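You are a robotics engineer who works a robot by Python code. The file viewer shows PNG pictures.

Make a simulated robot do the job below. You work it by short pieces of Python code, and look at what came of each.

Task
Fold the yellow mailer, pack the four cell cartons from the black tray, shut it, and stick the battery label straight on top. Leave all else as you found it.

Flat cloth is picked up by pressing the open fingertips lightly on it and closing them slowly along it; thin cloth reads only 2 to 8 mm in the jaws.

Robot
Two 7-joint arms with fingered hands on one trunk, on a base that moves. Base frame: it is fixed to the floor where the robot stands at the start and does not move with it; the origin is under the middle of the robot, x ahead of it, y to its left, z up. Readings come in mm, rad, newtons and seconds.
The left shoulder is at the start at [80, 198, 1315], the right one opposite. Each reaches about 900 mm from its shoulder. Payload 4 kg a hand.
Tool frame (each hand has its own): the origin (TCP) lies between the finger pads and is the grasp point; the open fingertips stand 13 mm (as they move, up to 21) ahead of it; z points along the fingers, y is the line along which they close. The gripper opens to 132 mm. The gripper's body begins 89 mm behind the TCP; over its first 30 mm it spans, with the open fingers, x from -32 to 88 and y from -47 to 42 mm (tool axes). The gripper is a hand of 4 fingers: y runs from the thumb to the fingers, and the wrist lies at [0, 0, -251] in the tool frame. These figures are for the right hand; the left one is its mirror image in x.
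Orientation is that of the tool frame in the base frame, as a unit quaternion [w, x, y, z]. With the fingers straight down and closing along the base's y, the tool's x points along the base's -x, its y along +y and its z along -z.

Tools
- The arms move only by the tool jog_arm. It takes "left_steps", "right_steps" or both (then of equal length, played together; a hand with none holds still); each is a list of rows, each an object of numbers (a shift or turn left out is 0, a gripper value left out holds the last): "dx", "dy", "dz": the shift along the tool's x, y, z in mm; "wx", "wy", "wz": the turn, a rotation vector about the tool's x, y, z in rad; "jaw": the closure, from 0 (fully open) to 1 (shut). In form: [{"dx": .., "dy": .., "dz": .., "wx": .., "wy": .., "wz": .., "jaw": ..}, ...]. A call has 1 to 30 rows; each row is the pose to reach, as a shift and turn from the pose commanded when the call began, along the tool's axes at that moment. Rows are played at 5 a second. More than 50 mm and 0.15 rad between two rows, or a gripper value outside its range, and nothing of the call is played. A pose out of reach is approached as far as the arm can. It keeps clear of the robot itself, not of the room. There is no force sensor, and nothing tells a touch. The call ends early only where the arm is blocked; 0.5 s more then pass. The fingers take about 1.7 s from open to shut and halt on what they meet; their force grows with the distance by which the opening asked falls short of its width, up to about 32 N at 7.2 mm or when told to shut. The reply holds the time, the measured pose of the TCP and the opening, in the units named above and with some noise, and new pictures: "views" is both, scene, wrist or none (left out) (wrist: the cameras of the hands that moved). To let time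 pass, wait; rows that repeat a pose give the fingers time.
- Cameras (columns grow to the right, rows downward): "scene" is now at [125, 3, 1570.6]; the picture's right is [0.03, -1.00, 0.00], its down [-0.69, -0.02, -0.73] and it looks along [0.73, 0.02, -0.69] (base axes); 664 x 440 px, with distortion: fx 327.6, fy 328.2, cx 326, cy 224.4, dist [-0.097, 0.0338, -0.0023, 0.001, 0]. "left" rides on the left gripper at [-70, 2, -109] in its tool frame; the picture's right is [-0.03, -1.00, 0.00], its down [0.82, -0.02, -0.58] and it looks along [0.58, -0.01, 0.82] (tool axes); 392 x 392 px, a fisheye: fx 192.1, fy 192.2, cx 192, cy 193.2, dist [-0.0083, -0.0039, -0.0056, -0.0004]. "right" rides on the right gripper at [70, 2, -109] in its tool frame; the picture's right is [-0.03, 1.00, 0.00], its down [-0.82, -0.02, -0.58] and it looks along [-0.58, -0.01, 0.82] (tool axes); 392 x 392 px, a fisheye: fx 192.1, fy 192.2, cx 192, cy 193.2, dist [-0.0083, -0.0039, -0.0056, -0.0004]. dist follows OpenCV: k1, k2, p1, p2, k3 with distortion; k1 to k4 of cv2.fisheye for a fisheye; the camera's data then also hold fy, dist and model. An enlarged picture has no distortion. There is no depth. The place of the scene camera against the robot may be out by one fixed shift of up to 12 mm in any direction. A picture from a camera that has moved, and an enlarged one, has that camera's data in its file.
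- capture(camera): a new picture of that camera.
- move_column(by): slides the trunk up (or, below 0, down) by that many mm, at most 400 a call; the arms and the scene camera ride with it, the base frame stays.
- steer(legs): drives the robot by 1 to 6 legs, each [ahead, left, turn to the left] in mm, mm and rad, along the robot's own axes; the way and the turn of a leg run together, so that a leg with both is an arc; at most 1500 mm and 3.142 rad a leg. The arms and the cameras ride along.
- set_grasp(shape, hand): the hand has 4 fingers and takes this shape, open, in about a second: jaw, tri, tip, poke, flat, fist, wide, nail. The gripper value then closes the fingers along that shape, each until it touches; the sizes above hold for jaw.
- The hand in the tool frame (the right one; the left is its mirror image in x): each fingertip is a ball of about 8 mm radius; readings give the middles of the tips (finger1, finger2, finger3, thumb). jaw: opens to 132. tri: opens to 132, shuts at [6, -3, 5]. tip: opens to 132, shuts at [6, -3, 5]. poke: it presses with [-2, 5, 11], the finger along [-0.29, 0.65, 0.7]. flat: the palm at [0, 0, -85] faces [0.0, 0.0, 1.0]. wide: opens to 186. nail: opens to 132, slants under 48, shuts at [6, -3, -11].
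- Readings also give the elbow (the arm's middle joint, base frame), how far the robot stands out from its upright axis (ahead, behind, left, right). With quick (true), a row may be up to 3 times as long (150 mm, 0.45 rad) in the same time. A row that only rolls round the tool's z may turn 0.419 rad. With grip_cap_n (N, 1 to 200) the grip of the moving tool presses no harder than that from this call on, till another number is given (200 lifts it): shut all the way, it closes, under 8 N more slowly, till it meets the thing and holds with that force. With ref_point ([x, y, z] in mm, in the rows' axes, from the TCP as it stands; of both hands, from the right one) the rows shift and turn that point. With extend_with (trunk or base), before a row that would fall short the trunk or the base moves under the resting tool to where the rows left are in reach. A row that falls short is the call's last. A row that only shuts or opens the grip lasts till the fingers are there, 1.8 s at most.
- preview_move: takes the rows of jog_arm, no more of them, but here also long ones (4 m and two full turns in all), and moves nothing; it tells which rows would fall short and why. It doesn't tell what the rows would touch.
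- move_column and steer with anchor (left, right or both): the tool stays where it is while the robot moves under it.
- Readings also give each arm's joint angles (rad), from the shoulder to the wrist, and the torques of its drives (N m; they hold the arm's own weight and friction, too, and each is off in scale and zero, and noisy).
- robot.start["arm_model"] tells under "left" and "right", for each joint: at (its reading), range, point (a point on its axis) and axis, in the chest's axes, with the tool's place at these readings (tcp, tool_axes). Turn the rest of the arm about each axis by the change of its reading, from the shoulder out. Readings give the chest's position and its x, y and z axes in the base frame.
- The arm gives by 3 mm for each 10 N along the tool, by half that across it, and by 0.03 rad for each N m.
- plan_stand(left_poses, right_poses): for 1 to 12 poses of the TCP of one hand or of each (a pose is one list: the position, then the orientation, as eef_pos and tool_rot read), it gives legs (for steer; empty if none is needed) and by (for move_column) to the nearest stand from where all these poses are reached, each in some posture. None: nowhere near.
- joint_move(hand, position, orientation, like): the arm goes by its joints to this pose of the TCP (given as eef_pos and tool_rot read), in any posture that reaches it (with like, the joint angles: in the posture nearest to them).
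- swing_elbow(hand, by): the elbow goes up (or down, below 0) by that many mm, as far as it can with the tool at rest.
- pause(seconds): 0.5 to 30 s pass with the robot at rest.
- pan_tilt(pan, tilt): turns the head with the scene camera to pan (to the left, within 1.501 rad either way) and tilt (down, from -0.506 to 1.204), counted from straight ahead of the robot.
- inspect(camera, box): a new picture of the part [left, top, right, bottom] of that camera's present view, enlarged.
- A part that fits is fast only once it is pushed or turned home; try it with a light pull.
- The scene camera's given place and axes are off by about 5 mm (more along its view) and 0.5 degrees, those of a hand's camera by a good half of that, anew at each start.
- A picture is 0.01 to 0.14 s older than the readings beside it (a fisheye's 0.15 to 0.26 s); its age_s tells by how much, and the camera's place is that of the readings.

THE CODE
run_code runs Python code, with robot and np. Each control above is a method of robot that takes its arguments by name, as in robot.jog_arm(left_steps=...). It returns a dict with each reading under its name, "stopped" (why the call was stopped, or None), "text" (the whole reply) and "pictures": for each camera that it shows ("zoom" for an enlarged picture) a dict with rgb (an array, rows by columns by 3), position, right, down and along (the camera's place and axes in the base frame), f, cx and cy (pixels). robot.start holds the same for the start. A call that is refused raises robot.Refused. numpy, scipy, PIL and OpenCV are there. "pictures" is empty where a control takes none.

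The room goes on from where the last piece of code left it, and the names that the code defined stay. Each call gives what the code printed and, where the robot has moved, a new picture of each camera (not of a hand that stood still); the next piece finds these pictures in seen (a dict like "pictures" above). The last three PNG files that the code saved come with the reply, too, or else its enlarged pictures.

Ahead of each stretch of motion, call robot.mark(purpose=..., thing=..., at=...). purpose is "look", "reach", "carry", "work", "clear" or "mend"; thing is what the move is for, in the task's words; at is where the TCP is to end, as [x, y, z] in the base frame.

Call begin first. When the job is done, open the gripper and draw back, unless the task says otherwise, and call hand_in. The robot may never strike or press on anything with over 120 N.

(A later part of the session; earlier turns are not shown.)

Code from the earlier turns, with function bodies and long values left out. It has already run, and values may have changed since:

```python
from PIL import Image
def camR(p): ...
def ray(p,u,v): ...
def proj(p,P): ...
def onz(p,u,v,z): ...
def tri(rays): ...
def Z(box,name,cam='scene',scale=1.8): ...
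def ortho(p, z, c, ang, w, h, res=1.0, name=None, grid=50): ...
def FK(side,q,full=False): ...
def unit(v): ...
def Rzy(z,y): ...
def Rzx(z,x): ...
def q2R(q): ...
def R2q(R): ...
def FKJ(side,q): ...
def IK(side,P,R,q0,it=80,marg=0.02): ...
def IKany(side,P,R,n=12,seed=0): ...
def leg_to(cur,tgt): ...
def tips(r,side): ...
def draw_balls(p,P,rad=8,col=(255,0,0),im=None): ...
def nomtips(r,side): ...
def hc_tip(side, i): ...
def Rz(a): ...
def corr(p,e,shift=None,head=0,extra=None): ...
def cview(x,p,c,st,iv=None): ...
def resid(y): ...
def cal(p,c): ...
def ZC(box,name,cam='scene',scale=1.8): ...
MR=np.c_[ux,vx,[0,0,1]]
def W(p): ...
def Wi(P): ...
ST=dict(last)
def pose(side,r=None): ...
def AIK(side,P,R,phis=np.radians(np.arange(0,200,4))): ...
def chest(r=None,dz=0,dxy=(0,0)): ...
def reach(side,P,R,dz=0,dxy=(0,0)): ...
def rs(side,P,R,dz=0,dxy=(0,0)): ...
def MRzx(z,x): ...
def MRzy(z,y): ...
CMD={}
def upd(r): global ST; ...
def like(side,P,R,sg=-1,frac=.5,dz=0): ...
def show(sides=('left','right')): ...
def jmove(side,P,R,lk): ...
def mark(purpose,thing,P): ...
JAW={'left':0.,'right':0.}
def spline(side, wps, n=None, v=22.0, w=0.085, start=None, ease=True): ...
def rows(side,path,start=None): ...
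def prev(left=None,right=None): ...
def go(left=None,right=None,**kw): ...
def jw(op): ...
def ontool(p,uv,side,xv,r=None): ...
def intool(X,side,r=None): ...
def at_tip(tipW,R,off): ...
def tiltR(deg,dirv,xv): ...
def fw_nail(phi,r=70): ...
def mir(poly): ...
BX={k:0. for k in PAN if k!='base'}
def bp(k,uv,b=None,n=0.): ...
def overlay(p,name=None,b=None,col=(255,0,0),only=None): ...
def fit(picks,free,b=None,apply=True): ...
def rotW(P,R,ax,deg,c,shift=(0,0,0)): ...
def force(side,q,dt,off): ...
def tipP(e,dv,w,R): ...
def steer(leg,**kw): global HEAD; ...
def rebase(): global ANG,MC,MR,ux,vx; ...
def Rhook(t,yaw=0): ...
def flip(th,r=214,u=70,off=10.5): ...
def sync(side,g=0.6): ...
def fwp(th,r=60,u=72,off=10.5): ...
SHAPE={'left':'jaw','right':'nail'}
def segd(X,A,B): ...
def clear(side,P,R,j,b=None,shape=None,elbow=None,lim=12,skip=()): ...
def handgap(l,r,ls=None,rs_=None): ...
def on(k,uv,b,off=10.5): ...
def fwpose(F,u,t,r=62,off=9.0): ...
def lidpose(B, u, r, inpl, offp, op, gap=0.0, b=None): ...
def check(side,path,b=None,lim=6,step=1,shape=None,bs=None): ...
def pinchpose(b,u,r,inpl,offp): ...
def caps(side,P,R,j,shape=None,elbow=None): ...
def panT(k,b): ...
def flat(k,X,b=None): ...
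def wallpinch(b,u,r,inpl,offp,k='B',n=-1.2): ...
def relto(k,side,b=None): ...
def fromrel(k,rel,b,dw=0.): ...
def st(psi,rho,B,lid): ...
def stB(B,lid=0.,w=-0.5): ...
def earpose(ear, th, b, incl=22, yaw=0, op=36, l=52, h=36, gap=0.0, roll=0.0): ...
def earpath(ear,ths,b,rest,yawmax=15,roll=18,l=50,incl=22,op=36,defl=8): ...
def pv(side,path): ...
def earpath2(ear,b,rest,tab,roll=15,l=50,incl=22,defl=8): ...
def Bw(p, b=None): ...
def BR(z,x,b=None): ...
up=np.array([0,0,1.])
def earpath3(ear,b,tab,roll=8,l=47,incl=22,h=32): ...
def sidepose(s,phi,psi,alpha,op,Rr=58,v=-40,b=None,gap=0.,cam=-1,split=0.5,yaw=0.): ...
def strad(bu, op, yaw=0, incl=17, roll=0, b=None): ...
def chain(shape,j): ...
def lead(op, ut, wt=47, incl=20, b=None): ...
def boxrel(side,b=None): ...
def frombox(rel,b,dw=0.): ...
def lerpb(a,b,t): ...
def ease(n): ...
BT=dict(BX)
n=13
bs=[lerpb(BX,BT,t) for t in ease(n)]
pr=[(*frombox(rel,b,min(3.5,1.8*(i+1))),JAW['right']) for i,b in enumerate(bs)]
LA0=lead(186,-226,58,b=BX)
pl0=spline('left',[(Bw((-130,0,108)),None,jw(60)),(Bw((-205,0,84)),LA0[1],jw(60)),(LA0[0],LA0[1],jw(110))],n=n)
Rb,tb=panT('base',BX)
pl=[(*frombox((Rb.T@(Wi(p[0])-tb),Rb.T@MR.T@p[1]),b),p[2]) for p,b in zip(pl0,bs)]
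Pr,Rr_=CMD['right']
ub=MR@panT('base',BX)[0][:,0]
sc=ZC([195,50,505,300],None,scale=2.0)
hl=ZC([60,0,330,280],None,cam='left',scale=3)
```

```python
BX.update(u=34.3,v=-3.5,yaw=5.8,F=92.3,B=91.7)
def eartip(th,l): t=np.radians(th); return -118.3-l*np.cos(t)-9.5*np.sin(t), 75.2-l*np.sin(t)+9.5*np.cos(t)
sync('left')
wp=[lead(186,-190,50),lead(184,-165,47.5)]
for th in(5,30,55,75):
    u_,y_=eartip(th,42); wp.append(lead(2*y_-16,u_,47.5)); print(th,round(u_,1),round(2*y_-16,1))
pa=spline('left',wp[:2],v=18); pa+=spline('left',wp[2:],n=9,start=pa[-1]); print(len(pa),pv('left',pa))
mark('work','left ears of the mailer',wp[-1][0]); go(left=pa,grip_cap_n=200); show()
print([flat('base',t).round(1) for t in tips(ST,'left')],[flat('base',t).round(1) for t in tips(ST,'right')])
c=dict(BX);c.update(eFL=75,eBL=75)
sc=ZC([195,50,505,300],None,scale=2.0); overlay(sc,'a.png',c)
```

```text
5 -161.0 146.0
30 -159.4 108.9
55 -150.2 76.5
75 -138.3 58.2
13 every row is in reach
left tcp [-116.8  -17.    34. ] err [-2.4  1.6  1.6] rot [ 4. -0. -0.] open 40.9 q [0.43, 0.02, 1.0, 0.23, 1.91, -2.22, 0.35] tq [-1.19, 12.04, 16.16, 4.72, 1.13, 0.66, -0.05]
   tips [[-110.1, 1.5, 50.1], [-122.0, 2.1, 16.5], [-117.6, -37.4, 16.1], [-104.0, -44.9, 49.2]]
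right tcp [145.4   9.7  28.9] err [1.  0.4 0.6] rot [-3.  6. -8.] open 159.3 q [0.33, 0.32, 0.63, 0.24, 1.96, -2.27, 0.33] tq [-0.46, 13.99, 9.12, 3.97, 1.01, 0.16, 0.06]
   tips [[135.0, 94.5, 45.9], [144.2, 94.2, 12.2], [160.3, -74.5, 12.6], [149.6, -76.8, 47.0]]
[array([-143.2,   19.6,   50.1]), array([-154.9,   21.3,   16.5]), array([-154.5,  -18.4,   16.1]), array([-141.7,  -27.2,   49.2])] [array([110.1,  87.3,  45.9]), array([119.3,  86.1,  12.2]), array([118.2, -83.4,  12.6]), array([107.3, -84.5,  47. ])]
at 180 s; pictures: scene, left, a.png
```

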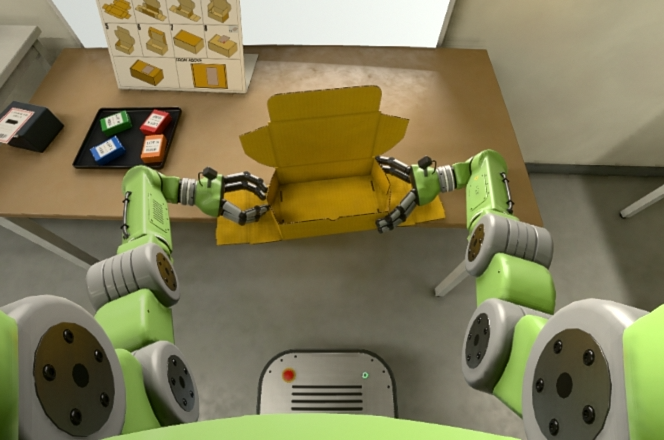

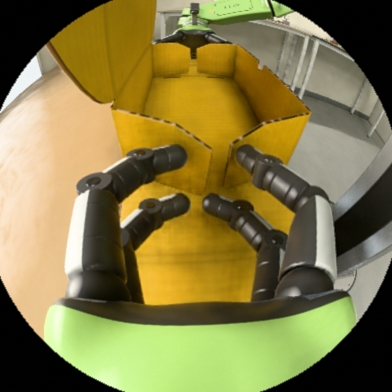

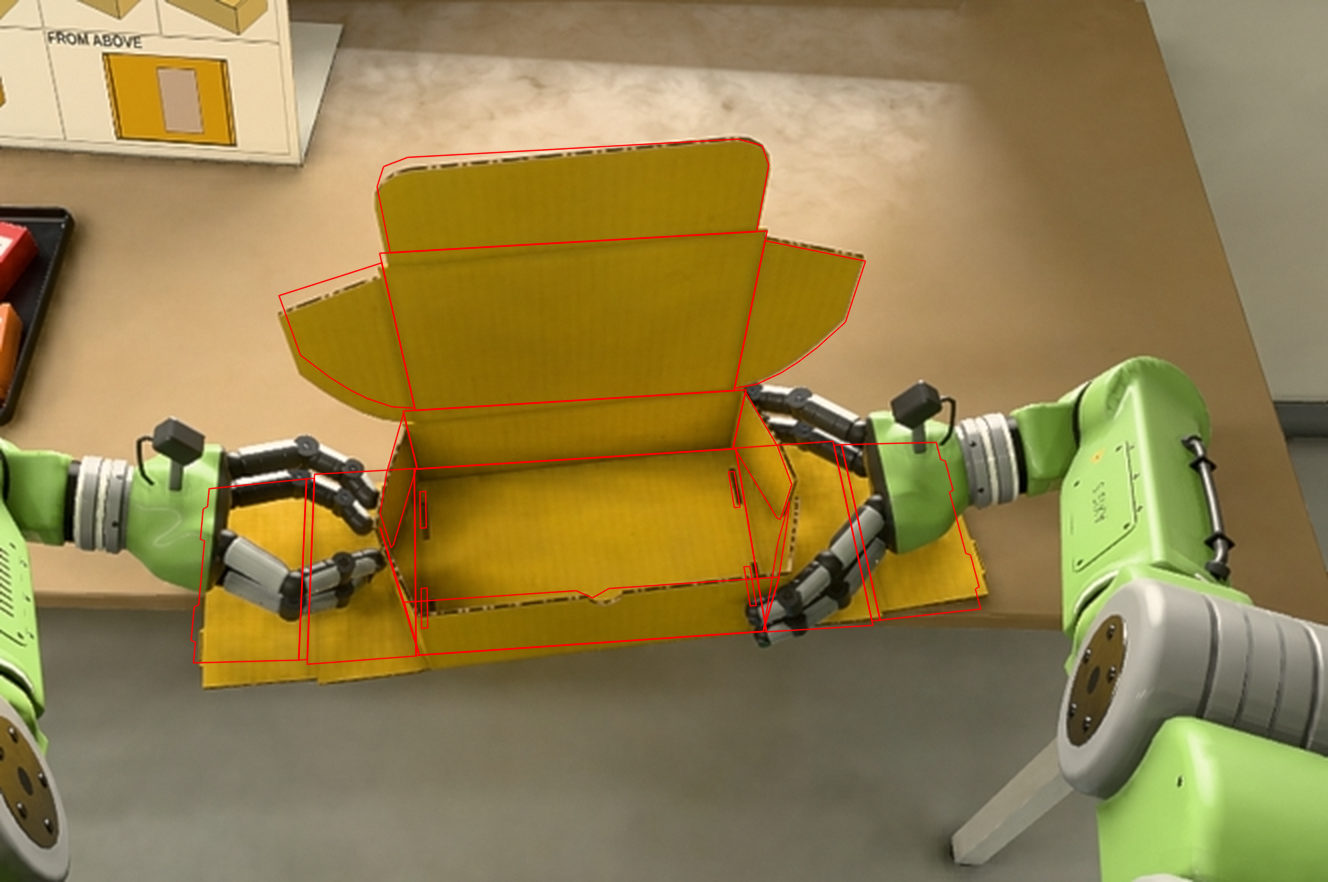

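```python
hl=ZC([80,30,330,260],None,cam='left',scale=3)
pk=[(sc,'F',(118.3,-149),np.array([783,572])),(sc,'lid',(110,299),np.array([766,229])),(sc,'lid',(-110,299),np.array([383,267])),(sc,'iR',(271.7,-70.7),np.array([987,594])),(sc,'base',(114.4,56),np.array([735,467])),(sc,'base',(-114.4,25),np.array([427,539])),(sc,'iL',(-271.7,-70.7),np.array([204,687])),(sc,'oL',(-194.5,-77.6),np.array([319,683])),(sc,'F',(-118.3,-149),np.array([417,615])),(sc,'wL',(-173.5,269.7),np.array([279,314]))]
fit(pk,['u','v','yaw','F','B','lid']); BX.update(eFL=70,eBL=70)
overlay(hl,'b.png')
print([flat('base',t).round(1) for t in tips(ST,'left')],[flat('base',t).round(1) for t in tips(ST,'right')])
```

```text
{'u': 38.8, 'v': -7.1, 'yaw': 8.8, 'F': 93.1, 'B': 95.8, 'lid': -5.9} res [7, -1, 1, 0, -3, 0, 0, 1, -3, 2, 0, 0, -1, -1, -1, -1, 0, -1, 0, 0]
[array([-145.8,   31.4,   50.1]), array([-157.5,   33.7,   16.5]), array([-159.2,   -5.9,   16.1]), array([-146.9,  -15.4,   49.2])] [array([110.7,  85.6,  45.9]), array([119.7,  83.9,  12.2]), array([109.7, -85.3,  12.6]), array([ 98.8, -85.8,  47. ])]
at 180 s; pictures: b.png
```

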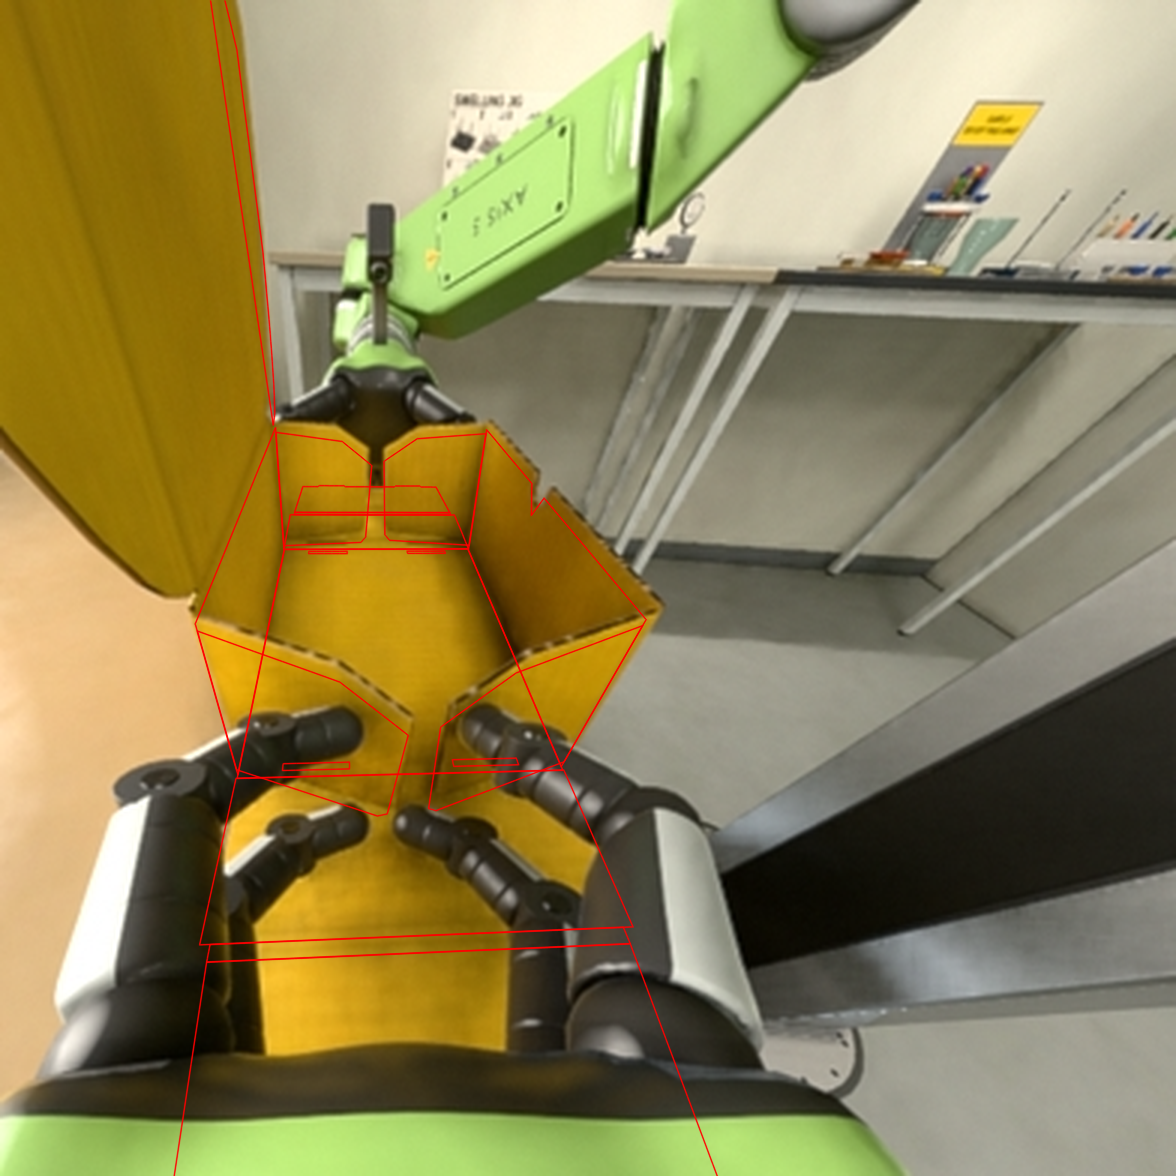

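```python
pk2=pk+[(hl,'B',(-118.3,149.3),np.array([193,600])),(hl,'F',(-118.3,-149),np.array([660,605])),(hl,'F',(118.3,-149),np.array([489,421])),(hl,'eBL',(-190,131.3),np.array([412,718])),(hl,'eFL',(-190,-131.3),np.array([450,708])),(hl,'eBL',(-165.5,144),np.array([338,660])),(hl,'eFL',(-165.5,-144),np.array([522,653]))]
b=dict(BX);b.update(B=92,lid=0)
b=fit(pk2,['u','v','w','yaw','pitch','roll','F','B','lid','eBL','eFL'],b=b,apply=False); overlay(hl,'b.png',b); overlay(sc,'a.png',b)
print([flat('base',t,b).round(1) for t in tips(ST,'left')],[flat('base',t,b).round(1) for t in tips(ST,'right')])
print([bp('base',x,b).round(1) for x in((-120,-76),(-120,76),(120,-76),(120,76))])
```

```text
{'u': 39.4, 'v': -9.0, 'w': 5.8, 'yaw': 9.1, 'pitch': -0.9, 'roll': -0.3, 'F': 93.7, 'B': 93.6, 'lid': -2.5, 'eBL': 68.5, 'eFL': 72.7} res [10, -1, 6, 0, -2, 0, 2, 0, -2, 0, 0, -1, -2, 1, -1, 0, 1, 0, -2, 0, -4, 1, 1, 0, 1, 2, 1, 1, -4, 0, 2, 1, 3, 2]
[array([-146.2,   34.6,   44.3]), array([-157.7,   36.5,   10.6]), array([-159.5,   -3.1,   10.8]), array([-147.4,  -12.2,   44.1])] [array([110.6,  87.8,  40.5]), array([119.8,  85.6,   6.9]), array([109. , -83.6,   9.7]), array([ 98. , -83.6,  44.1])]
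[array([ -67.1, -103. ,    4.1]), array([-91.1,  47.1,   6.3]), array([169.9, -65.2,   3. ]), array([145.9,  84.9,   5.3])]
at 180 s; pictures: b.png, a.png
```

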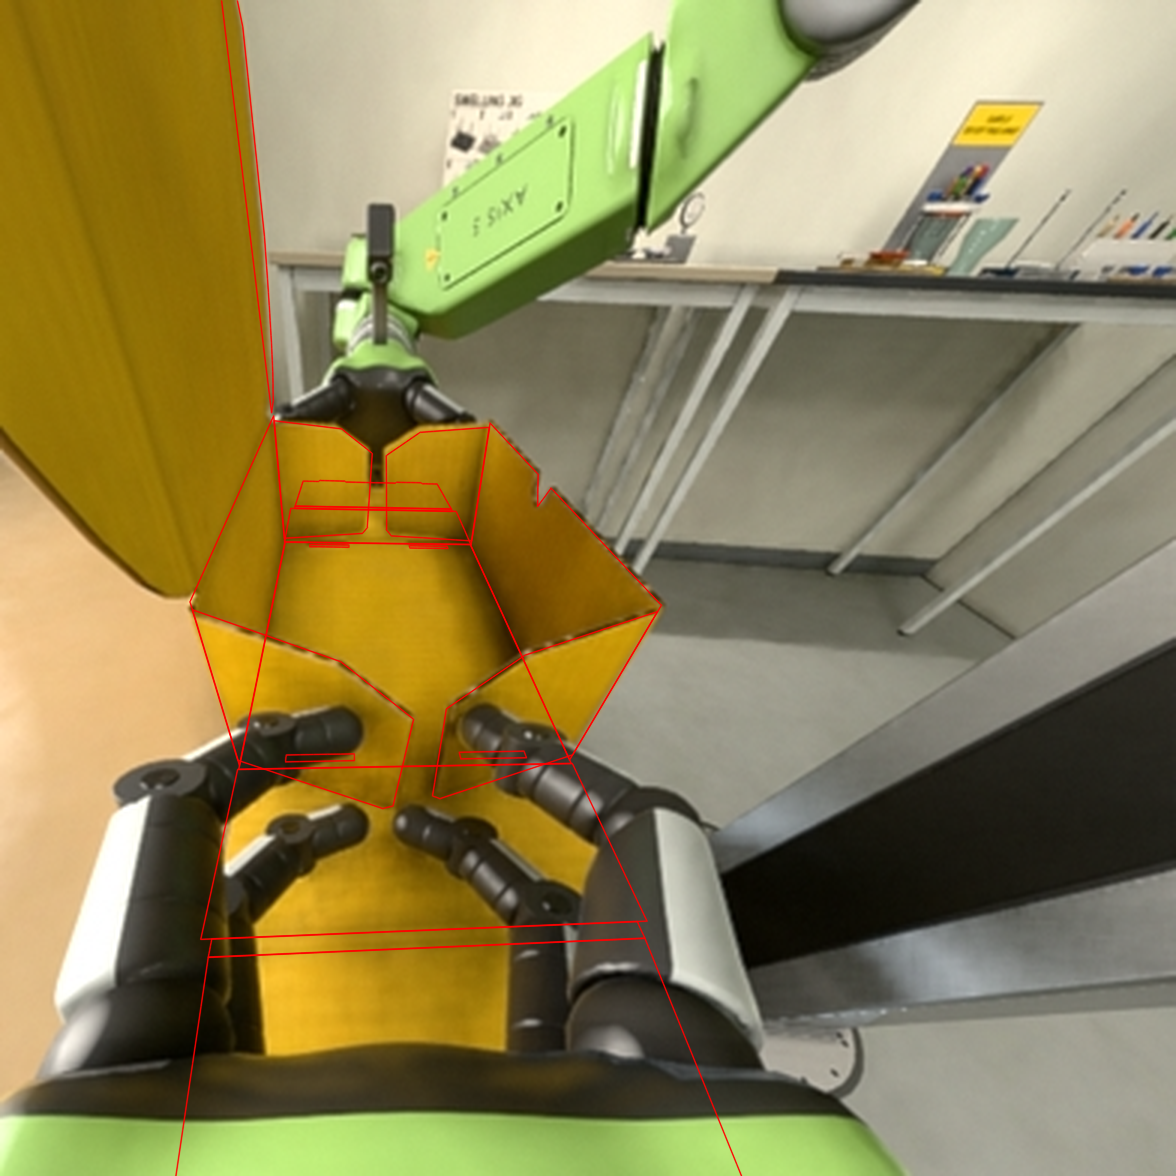

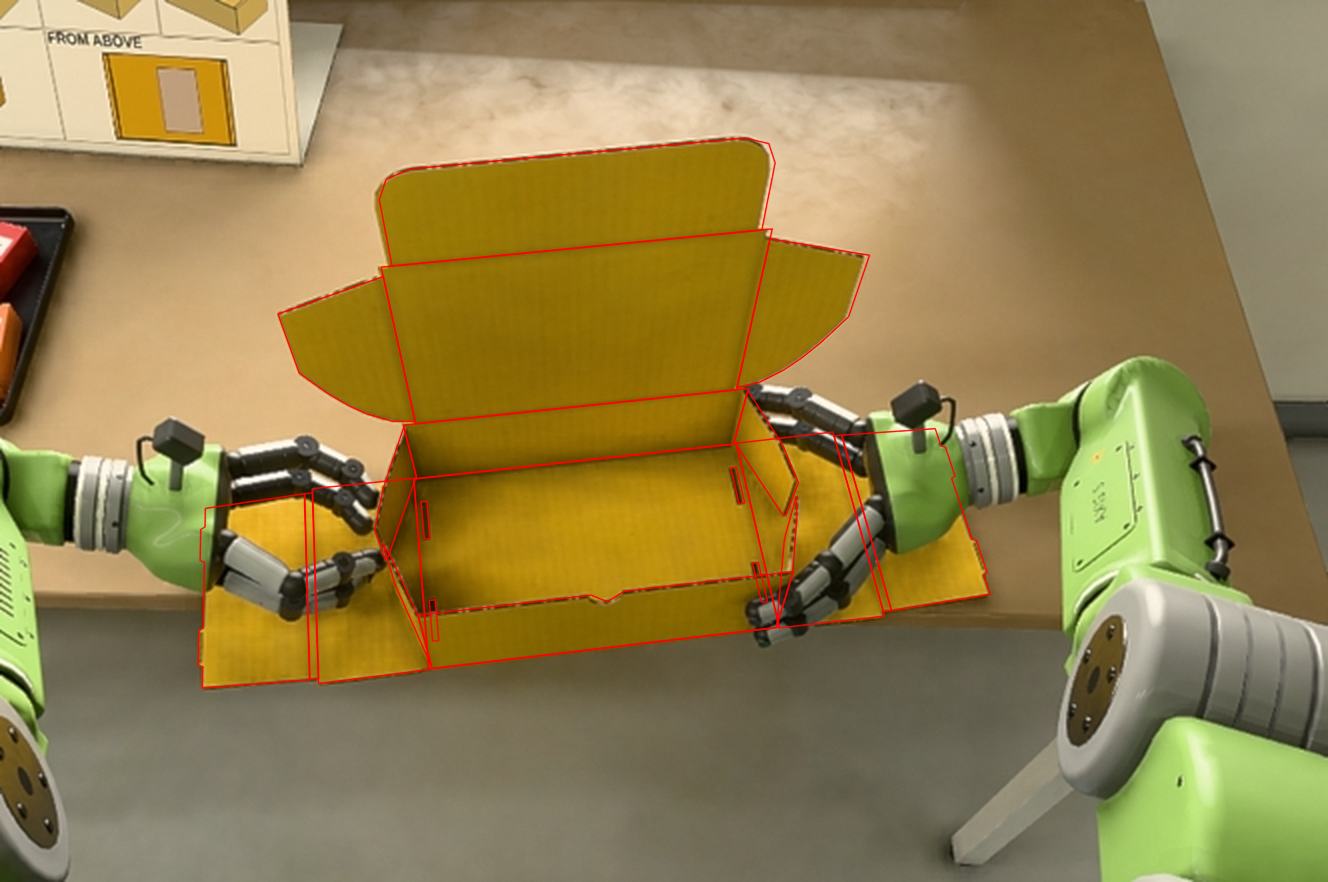

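```python
BX.update(u=39.2,v=-8.2,yaw=9,F=92.5,B=92.5,lid=0,w=0,pitch=0,roll=0)
wp=[lead(66,-143,49.5),lead(66,-128,49.5),lead(66,-110,49)]
pa=spline('left',wp[:1],n=3); pa+=spline('left',wp[1:],n=4,start=pa[-1]); print(len(pa),pv('left',pa))
mark('work','left ears of the mailer',wp[-1][0]); go(left=pa); show()
print([flat('base',t).round(1) for t in tips(ST,'left')],[flat('base',t).round(1) for t in tips(ST,'right')])
c=dict(BX);c.update(eFL=115,eBL=115)
sc=ZC([195,50,505,300],None,scale=2.0); overlay(sc,'a.png',c)
```

```text
7 every row is in reach
left tcp [-81.5 -27.4  32.9] err [-1.  -0.3 -1. ] rot [ 5. -4. -8.] open 36.0 q [0.38, -0.18, 1.12, 0.33, 1.88, -2.1, 0.34] tq [-0.94, 10.79, 16.85, 5.15, 0.89, 0.96, -0.01]
   tips [[-75.4, -8.3, 48.7], [-87.5, -3.9, 14.3], [-80.8, -51.1, 14.7], [-66.9, -50.9, 49.1]]
right tcp [145.9   9.5  28.7] err [1.5 0.3 0.4] rot [ -3.   8. -10.] open 161.8 q [0.34, 0.32, 0.63, 0.24, 1.97, -2.27, 0.33] tq [-1.1, 14.19, 8.68, 3.72, 0.63, -0.43, -0.03]
   tips [[136.4, 95.2, 46.4], [145.4, 95.1, 11.8], [160.9, -75.8, 12.5], [150.9, -76.5, 47.1]]
[array([-113.2,   17.8,   48.7]), array([-124.5,   24.1,   14.3]), array([-125.3,  -23.6,   14.7]), array([-111.4,  -25.6,   49.1])] [array([112.2,  86.9,  46.4]), array([121. ,  85.5,  11.8]), array([109.6, -85.8,  12.5]), array([ 99.6, -85. ,  47.1])]
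at 182 s; pictures: scene, left, a.png
```

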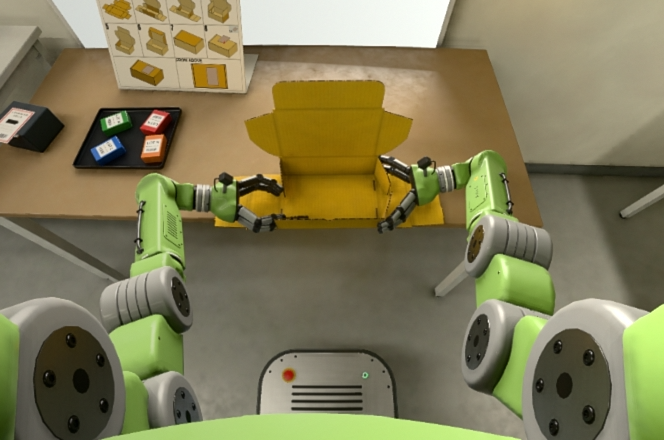

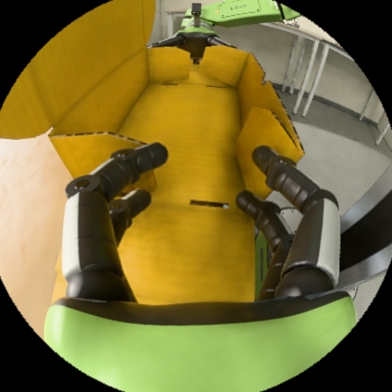

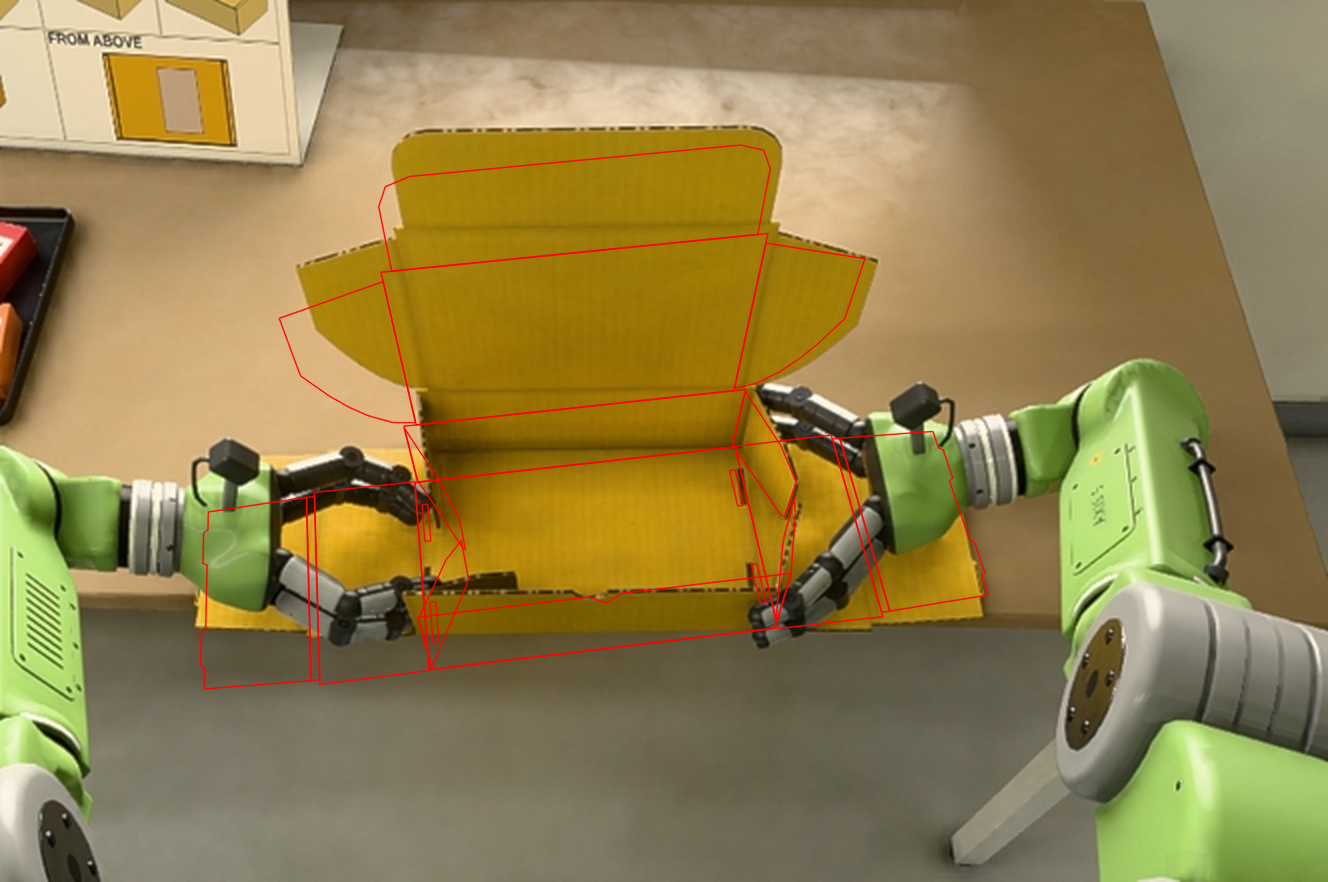

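```python
hl=ZC([30,20,340,260],None,cam='left',scale=3); Image.fromarray(hl['rgb']).save('b.png')
z=ZC([225,150,335,245],'c.png',scale=2.0)
print(ST['left_fingertips'],JAW['left'],ST['left_gripper_width'])
```

```text
[[-17.8, 18.1, 3.0], [18.4, 24.1, 4.0], [18.0, -23.6, 3.4], [-19.1, -25.3, 4.8]] 0.6451612903225806 36.0
at 183 s; pictures: b.png, c.png
```

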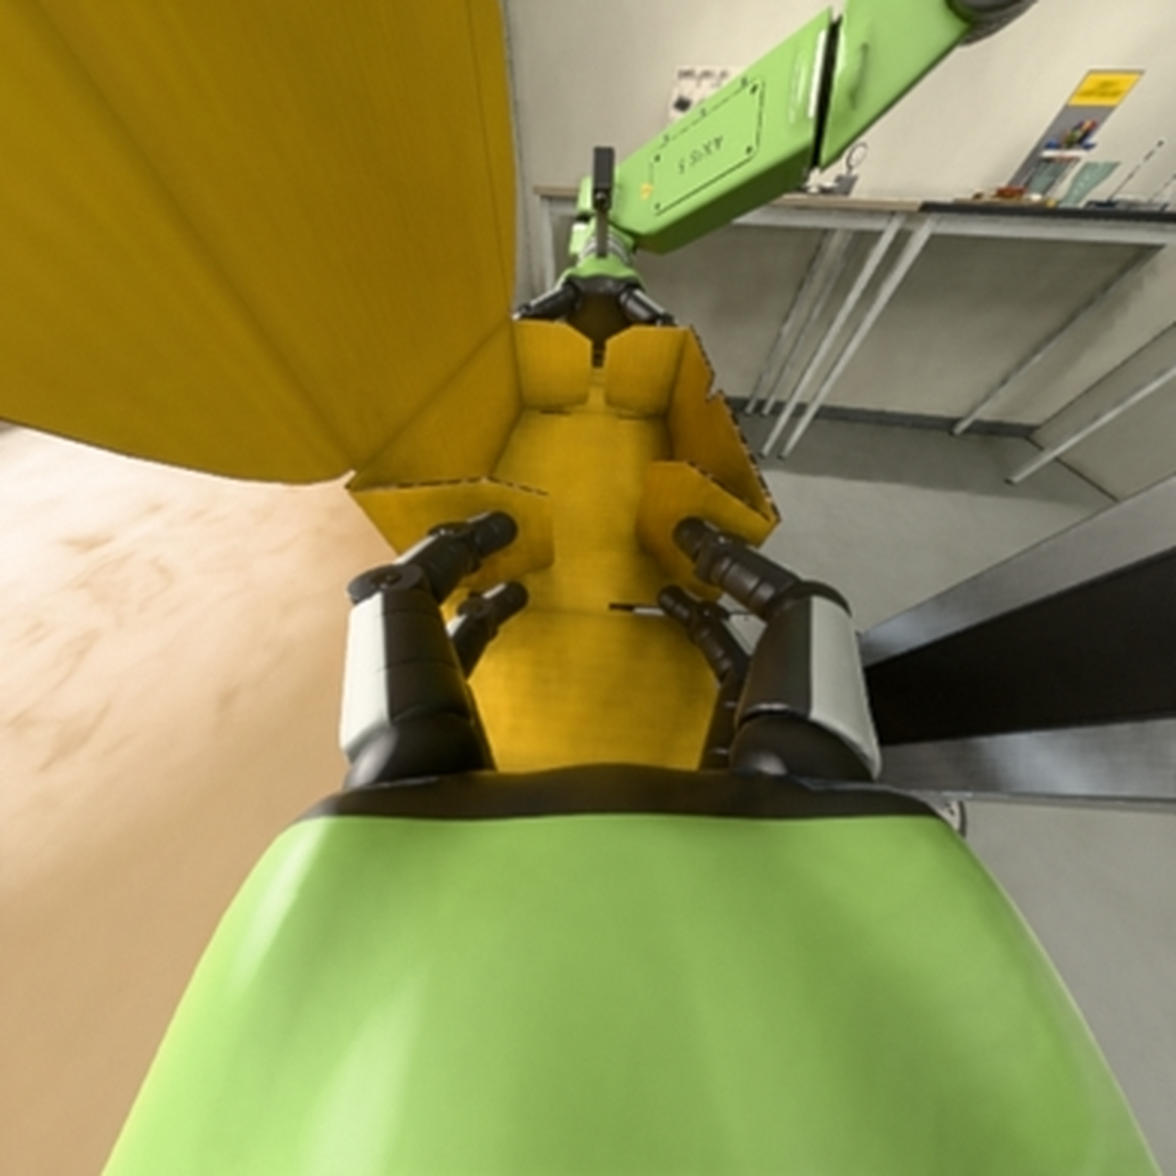

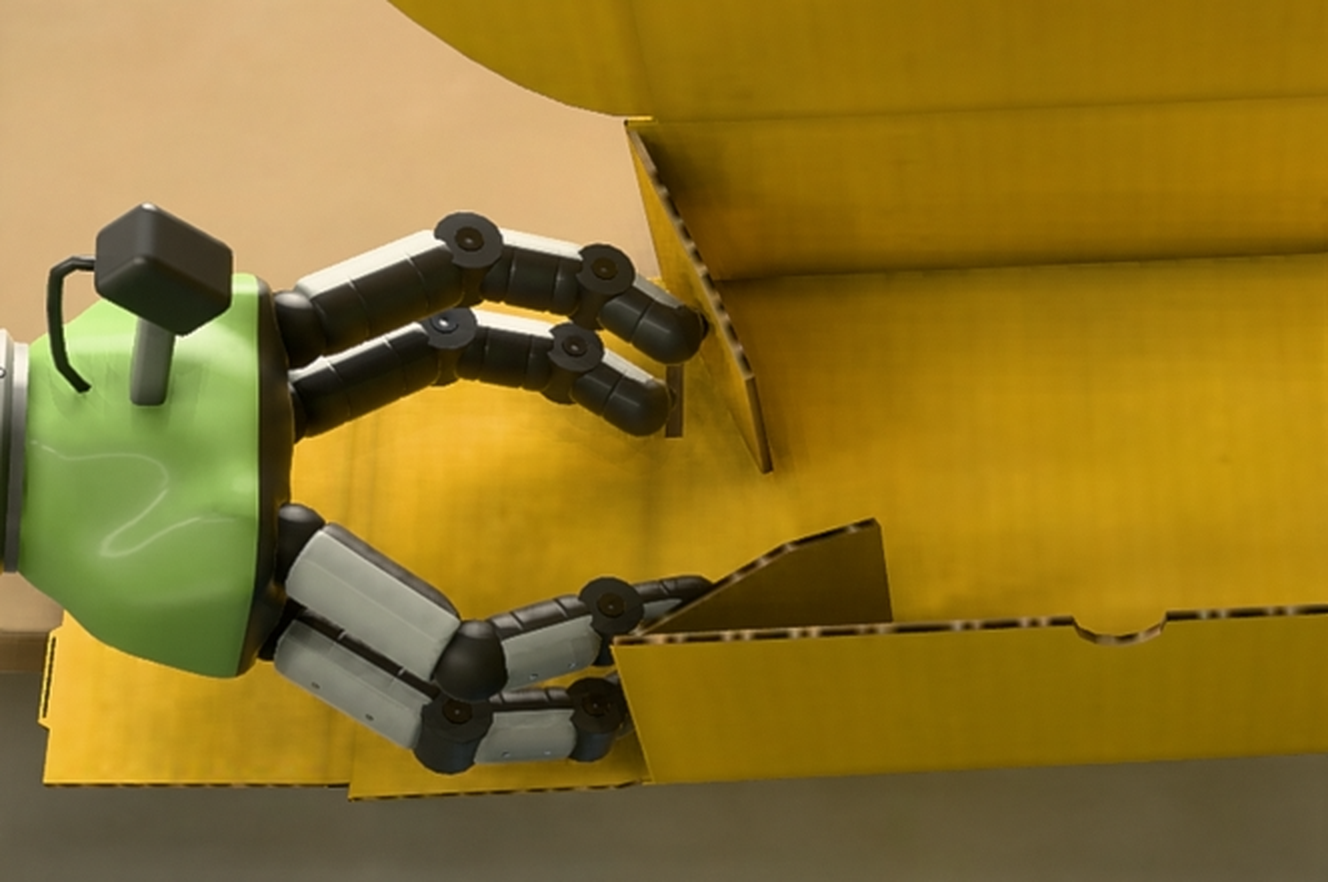

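```python
pk=[(sc,'F',(118.3,-149),np.array([776,592])),(sc,'lid',(110,299),np.array([778,223])),(sc,'lid',(-110,299),np.array([394,229])),(sc,'iR',(271.7,-70.7),np.array([983,617])),(sc,'base',(114.4,56),np.array([740,468])),
(z,'iL',(-271.7,-70.7),np.array([44,783])),(z,'oL',(-194.5,-77.6),np.array([349,800])),(z,'F',(-118.3,-149),np.array([613,641])),(z,'B',(-118.3,149.3),np.array([627,120])),(z,'eFL',(-190,-131.3),np.array([875,520])),(z,'eBL',(-190,131.3),np.array([751,375])),(z,'eBL',(-190,84),np.array([768,470])),(z,'base',(-114.4,25),np.array([675,435])),
(hl,'B',(-118.3,149.3),np.array([348,484])),(hl,'F',(-118.3,-149),np.array([779,518])),(hl,'eBL',(-190,131.3),np.array([548,494])),(hl,'eFL',(-190,-131.3),np.array([651,461]))]
b=dict(BX);b.update(yaw=2,eFL=140,eBL=105,F=82)
fit(pk,['u','v','yaw','F','B','lid','eBL','eFL'],b=b); overlay(z,'c.png')
print([flat('base',t).round(1) for t in tips(ST,'left')],[flat('base',t).round(1) for t in tips(ST,'right')])
print(flat('eBL',tips(ST,'left')[0]),flat('eFL',tips(ST,'left')[3]))
```

```text
{'u': 35.2, 'v': -3.6, 'yaw': 3.8, 'F': 90.8, 'B': 91.2, 'lid': -3.6, 'eBL': 113.6, 'eFL': 145.9} res [1, -7, -8, -3, -8, 3, -2, 3, -5, 8, 5, -1, 4, -5, 0, 2, 5, -1, -1, 4, -1, -2, 1, -2, 4, 2, 1, 6, 2, 6, 2, 4, -5, 5]
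[array([-110.7,    2.6,   48.7]), array([-122.5,    7.8,   14.3]), array([-118.9,  -39.7,   14.7]), array([-105. ,  -40.4,   49.1])] [array([107.6,  91.8,  46.4]), array([116.5,  91.2,  11.8]), array([120.7, -80.4,  12.5]), array([110.6, -80.5,  47.1])]
[-188.1  126.7  -22.2] [-149.2 -126.2  -21.8]
at 183 s; pictures: c.png
```

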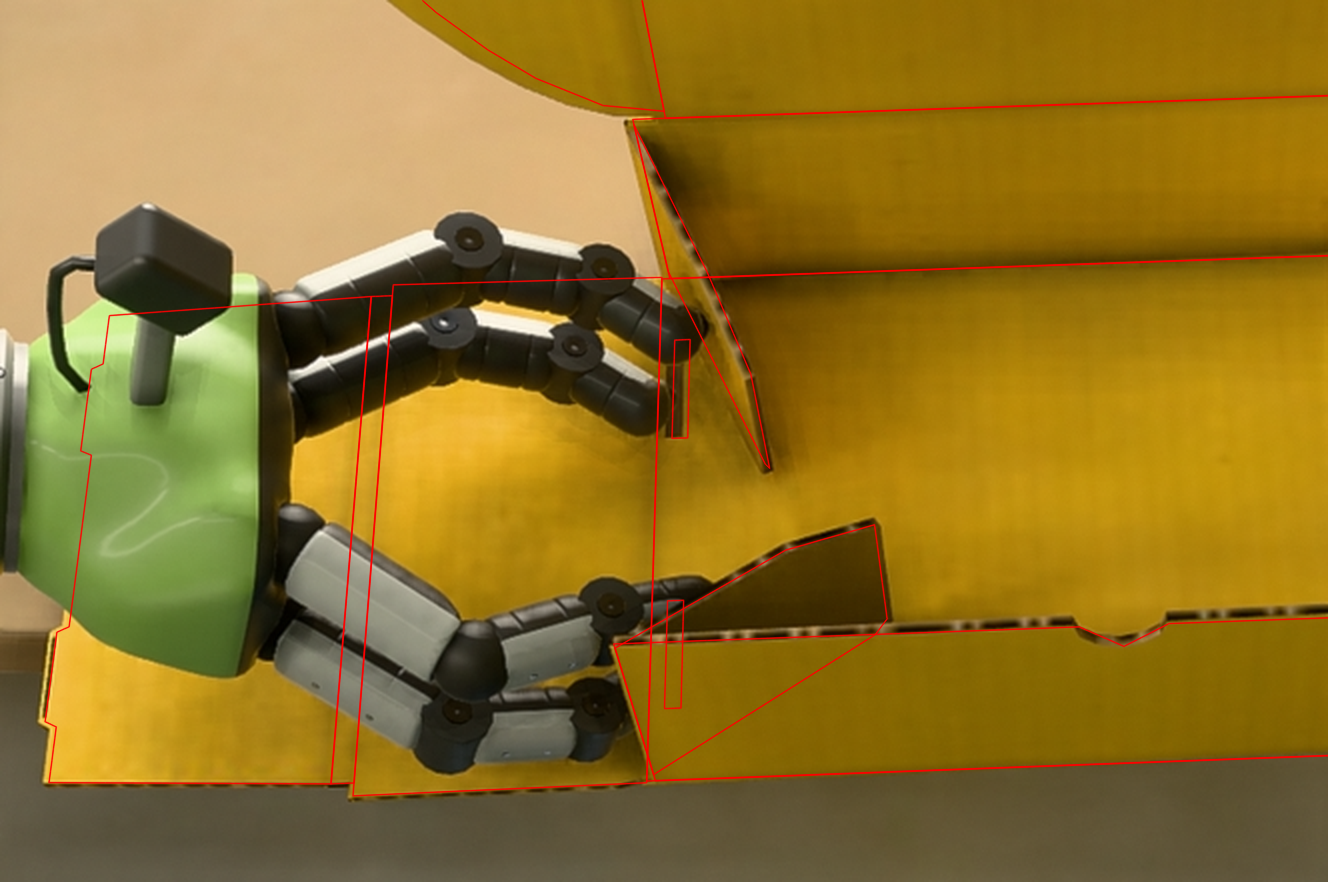

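```python
r=upd(robot.pause(seconds=0.5)); show()
print(ST['left_fingertips'],ST['right_fingertips'])
sc=ZC([195,50,505,300],None,scale=2.0); overlay(sc,'a.png')
print([flat('base',t).round(1) for t in tips(ST,'left')],[flat('base',t).round(1) for t in tips(ST,'right')])
print(flat('eBL',tips(ST,'left')[0]),flat('eFL',tips(ST,'left')[3]))
```

```text
left tcp [-80.2 -24.8  33.2] err [ 0.3  2.4 -0.7] rot [ 2. -1. -3.] open 65.6 q [0.38, -0.18, 1.12, 0.34, 1.87, -2.09, 0.34] tq [-0.52, 10.78, 16.23, 4.91, 0.98, 0.35, 0.01]
   tips [[-75.5, 16.5, 48.4], [-88.4, 16.2, 15.0], [-75.3, -65.3, 14.3], [-62.8, -62.9, 49.8]]
right tcp [144.7   8.7  28.4] err [ 0.3 -0.5  0.1] rot [-1.  5.  3.] open 159.4 q [0.33, 0.32, 0.62, 0.24, 1.96, -2.28, 0.33] tq [0.36, 15.08, 8.63, 3.87, 0.93, 0.38, 0.19]
   tips [[132.4, 90.8, 45.1], [142.8, 91.8, 11.7], [160.8, -76.3, 12.1], [151.2, -77.7, 46.7]]
[[-18.0, 40.1, 5.2], [17.8, 41.7, 4.5], [18.2, -40.8, 5.1], [-19.5, -40.3, 5.0]] [[17.2, 82.9, -0.7], [-17.7, 82.9, -1.1], [-17.9, -86.2, -2.7], [18.1, -86.6, -3.3]]
[array([-109.1,   27.4,   48.4]), array([-122. ,   27.9,   15. ]), array([-114.4,  -54.2,   14.3]), array([-101.7,  -52.7,   49.8])] [array([103.3,  87.7,  45.1]), array([113.7,  88. ,  11.7]), array([120.6, -80.9,  12.1]), array([110.8, -81.6,  46.7])]
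[-166.1  125.9  -10.8] [-145.  -126.6   -9.8]
at 184 s; pictures: scene, a.png
```

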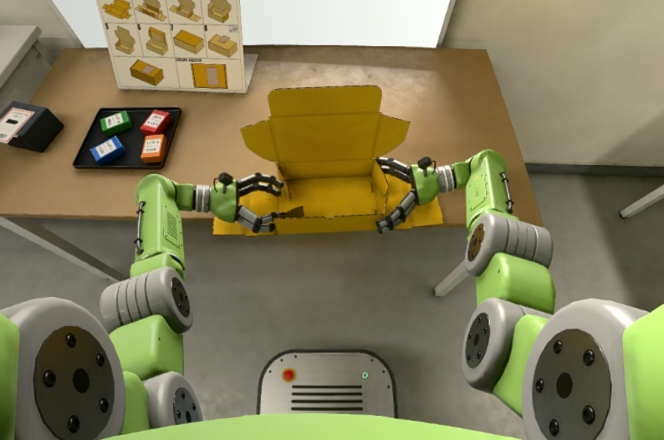

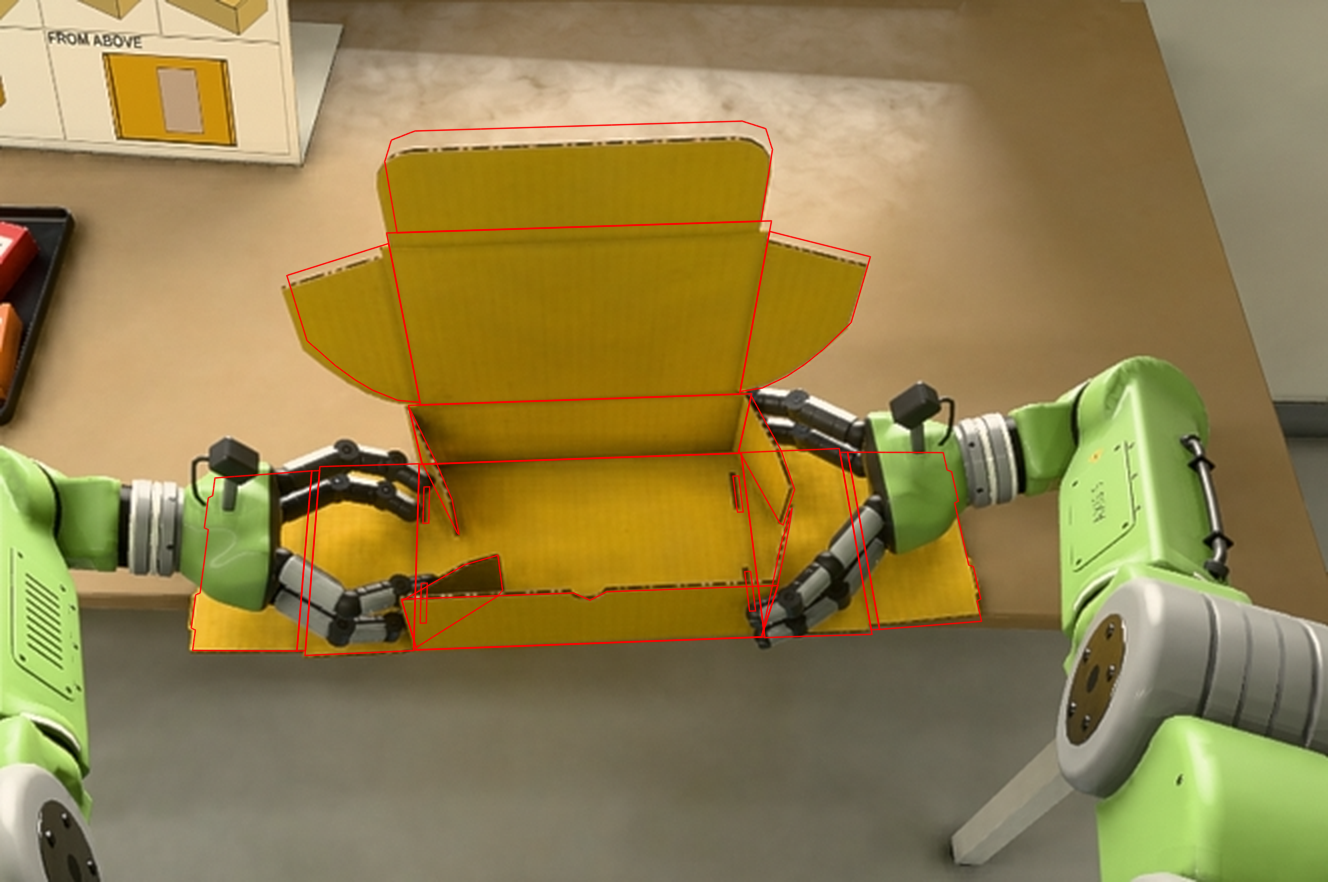

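```python
BX.update(u=35.0,v=-2.5,yaw=4.3,F=91.5,B=91.5,lid=0)
wp=[lead(66,-101,49),lead(66,-93,49)]
wp[0]=(wp[0][0]-MR@np.array([0,3.,0]),wp[0][1],JAW['left']); wp[1]=(wp[1][0]+MR@np.array([0,1.,0]),wp[1][1],JAW['left'])
pa=spline('left',wp,n=4)
mark('work','left ears of the mailer',wp[-1][0]); go(left=pa); show()
print([flat('base',t).round(1) for t in tips(ST,'left')],[flat('base',t).round(1) for t in tips(ST,'right')])
c=dict(BX);c.update(eFL=140,eBL=140)
sc=ZC([195,50,505,300],None,scale=2.0); overlay(sc,'a.png',c)
```

```text
left tcp [-70.6  -7.   32.9] err [-1.7  2.3 -1. ] rot [ 3.  1. -1.] open 66.3 q [0.32, -0.0, 1.0, 0.26, 1.88, -2.12, 0.33] tq [-0.5, 11.89, 16.96, 5.15, 0.93, 0.6, -0.03]
   tips [[-63.1, 34.9, 48.7], [-75.6, 34.5, 14.8], [-69.0, -47.7, 13.9], [-56.2, -46.4, 49.4]]
right tcp [145.1   9.   28.4] err [ 0.6 -0.2  0.1] rot [-2.  4. -6.] open 159.5 q [0.33, 0.31, 0.63, 0.24, 1.96, -2.27, 0.33] tq [0.3, 13.75, 8.89, 4.08, 0.77, 0.16, 0.09]
   tips [[133.6, 92.4, 46.1], [143.8, 92.1, 11.7], [160.1, -75.3, 11.6], [150.1, -76.4, 46.7]]
[array([-95. ,  44.7,  48.7]), array([-107.5,   45.2,   14.8]), array([-107.1,  -37.3,   13.9]), array([-94.3, -36.9,  49.4])] [array([105.5,  87.2,  46.1]), array([115.6,  86.2,  11.7]), array([119.2, -82. ,  11.6]), array([109.2, -82.3,  46.7])]
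at 185 s; pictures: scene, left, a.png
```

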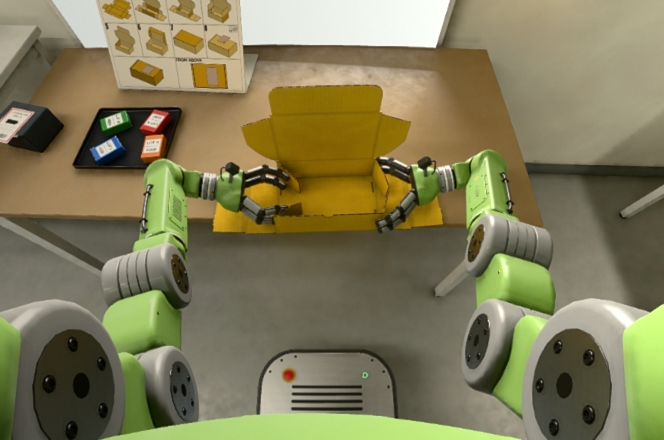

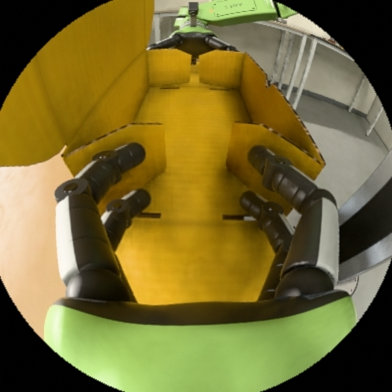

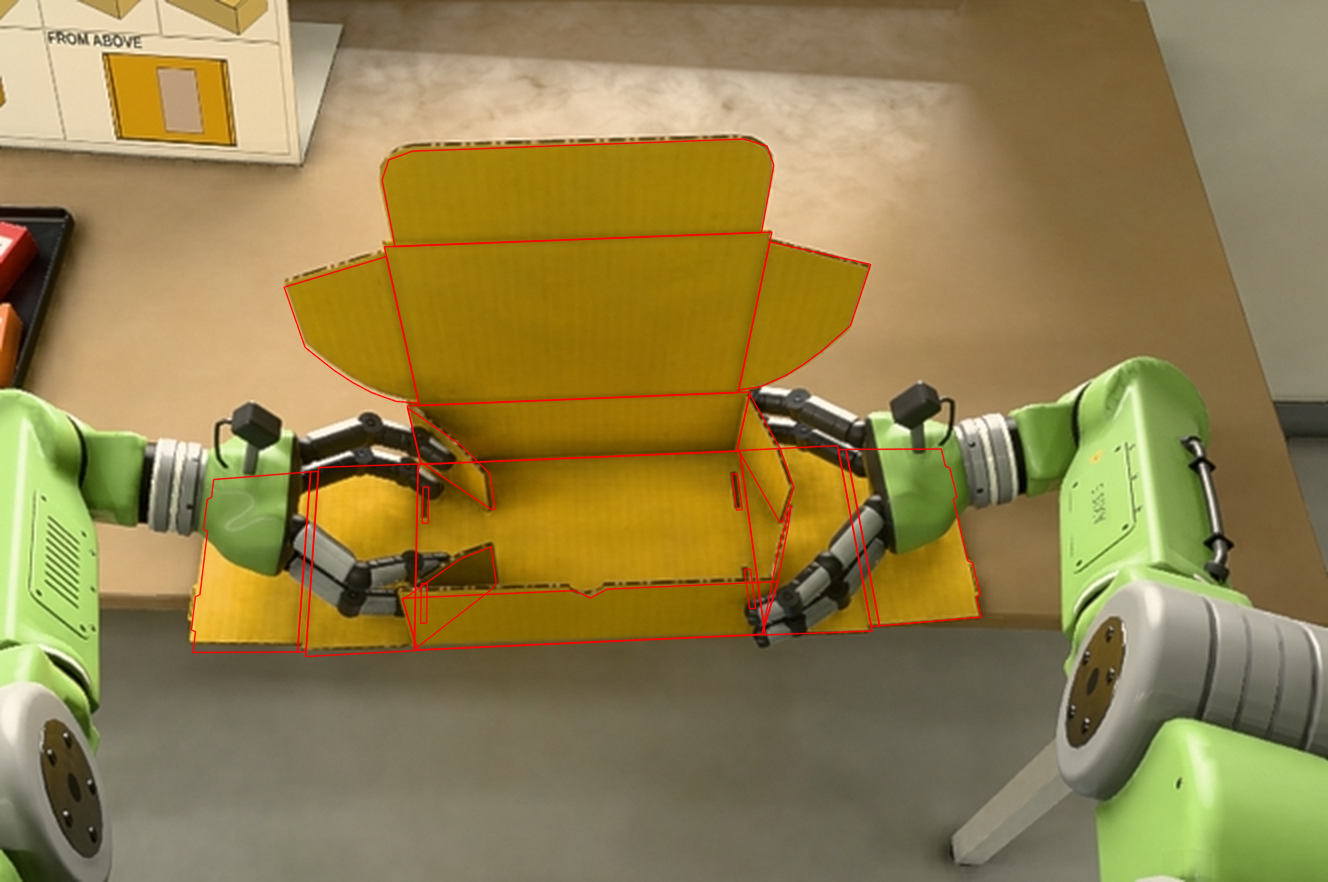

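```python
BX.update(u=35.0,v=-1.8,yaw=3.8)
b=dict(BX); b.update(yaw=5,v=-3.5)
wp=[lead(75,-87,49,b=lerpb(BX,b,.5)),lead(84,-80,49,b=b)]
sync('left')
pa=spline('left',wp,n=4); pa+=[pa[-1]]*1
mark('work','left ears of the mailer',wp[-1][0]); go(left=pa); show()
c=dict(b);c.update(eFL=158,eBL=158)
print([flat('base',t,c).round(1) for t in tips(ST,'left')],[flat('base',t,c).round(1) for t in tips(ST,'right')])
sc=ZC([195,50,505,300],None,scale=2.0); overlay(sc,'a.png',c)
hl=ZC([30,20,340,260],None,cam='left',scale=3); overlay(hl,'b.png',c)
```

```text
left tcp [-57.2 -12.3  33.1] err [-1.4 -0.8 -0.8] rot [ 4.  2. -6.] open 86.4 q [0.3, -0.07, 1.04, 0.3, 1.87, -2.08, 0.33] tq [-0.25, 11.9, 16.6, 4.97, 1.03, 0.48, -0.03]
   tips [[-50.4, 41.3, 49.0], [-62.9, 38.3, 15.0], [-54.3, -61.4, 14.0], [-42.6, -64.4, 48.0]]
right tcp [145.    8.8  28.4] err [ 0.6 -0.4  0.1] rot [-0.  3. -3.] open 158.5 q [0.33, 0.32, 0.63, 0.24, 1.96, -2.27, 0.33] tq [0.11, 14.1, 8.45, 4.07, 0.86, 0.3, 0.21]
   tips [[133.4, 92.1, 46.2], [143.5, 92.0, 11.8], [161.0, -76.8, 11.5], [150.2, -76.6, 46.6]]
[array([-81.2,  52.1,  49. ]), array([-93.9,  50.2,  15. ]), array([-94. , -49.9,  14. ]), array([-82.6, -53.9,  48. ])] [array([106.3,  86.7,  46.2]), array([116.4,  85.6,  11.8]), array([119.1, -84. ,  11.5]), array([108.4, -82.9,  46.6])]
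at 187 s; pictures: scene, left, a.png, b.png
```

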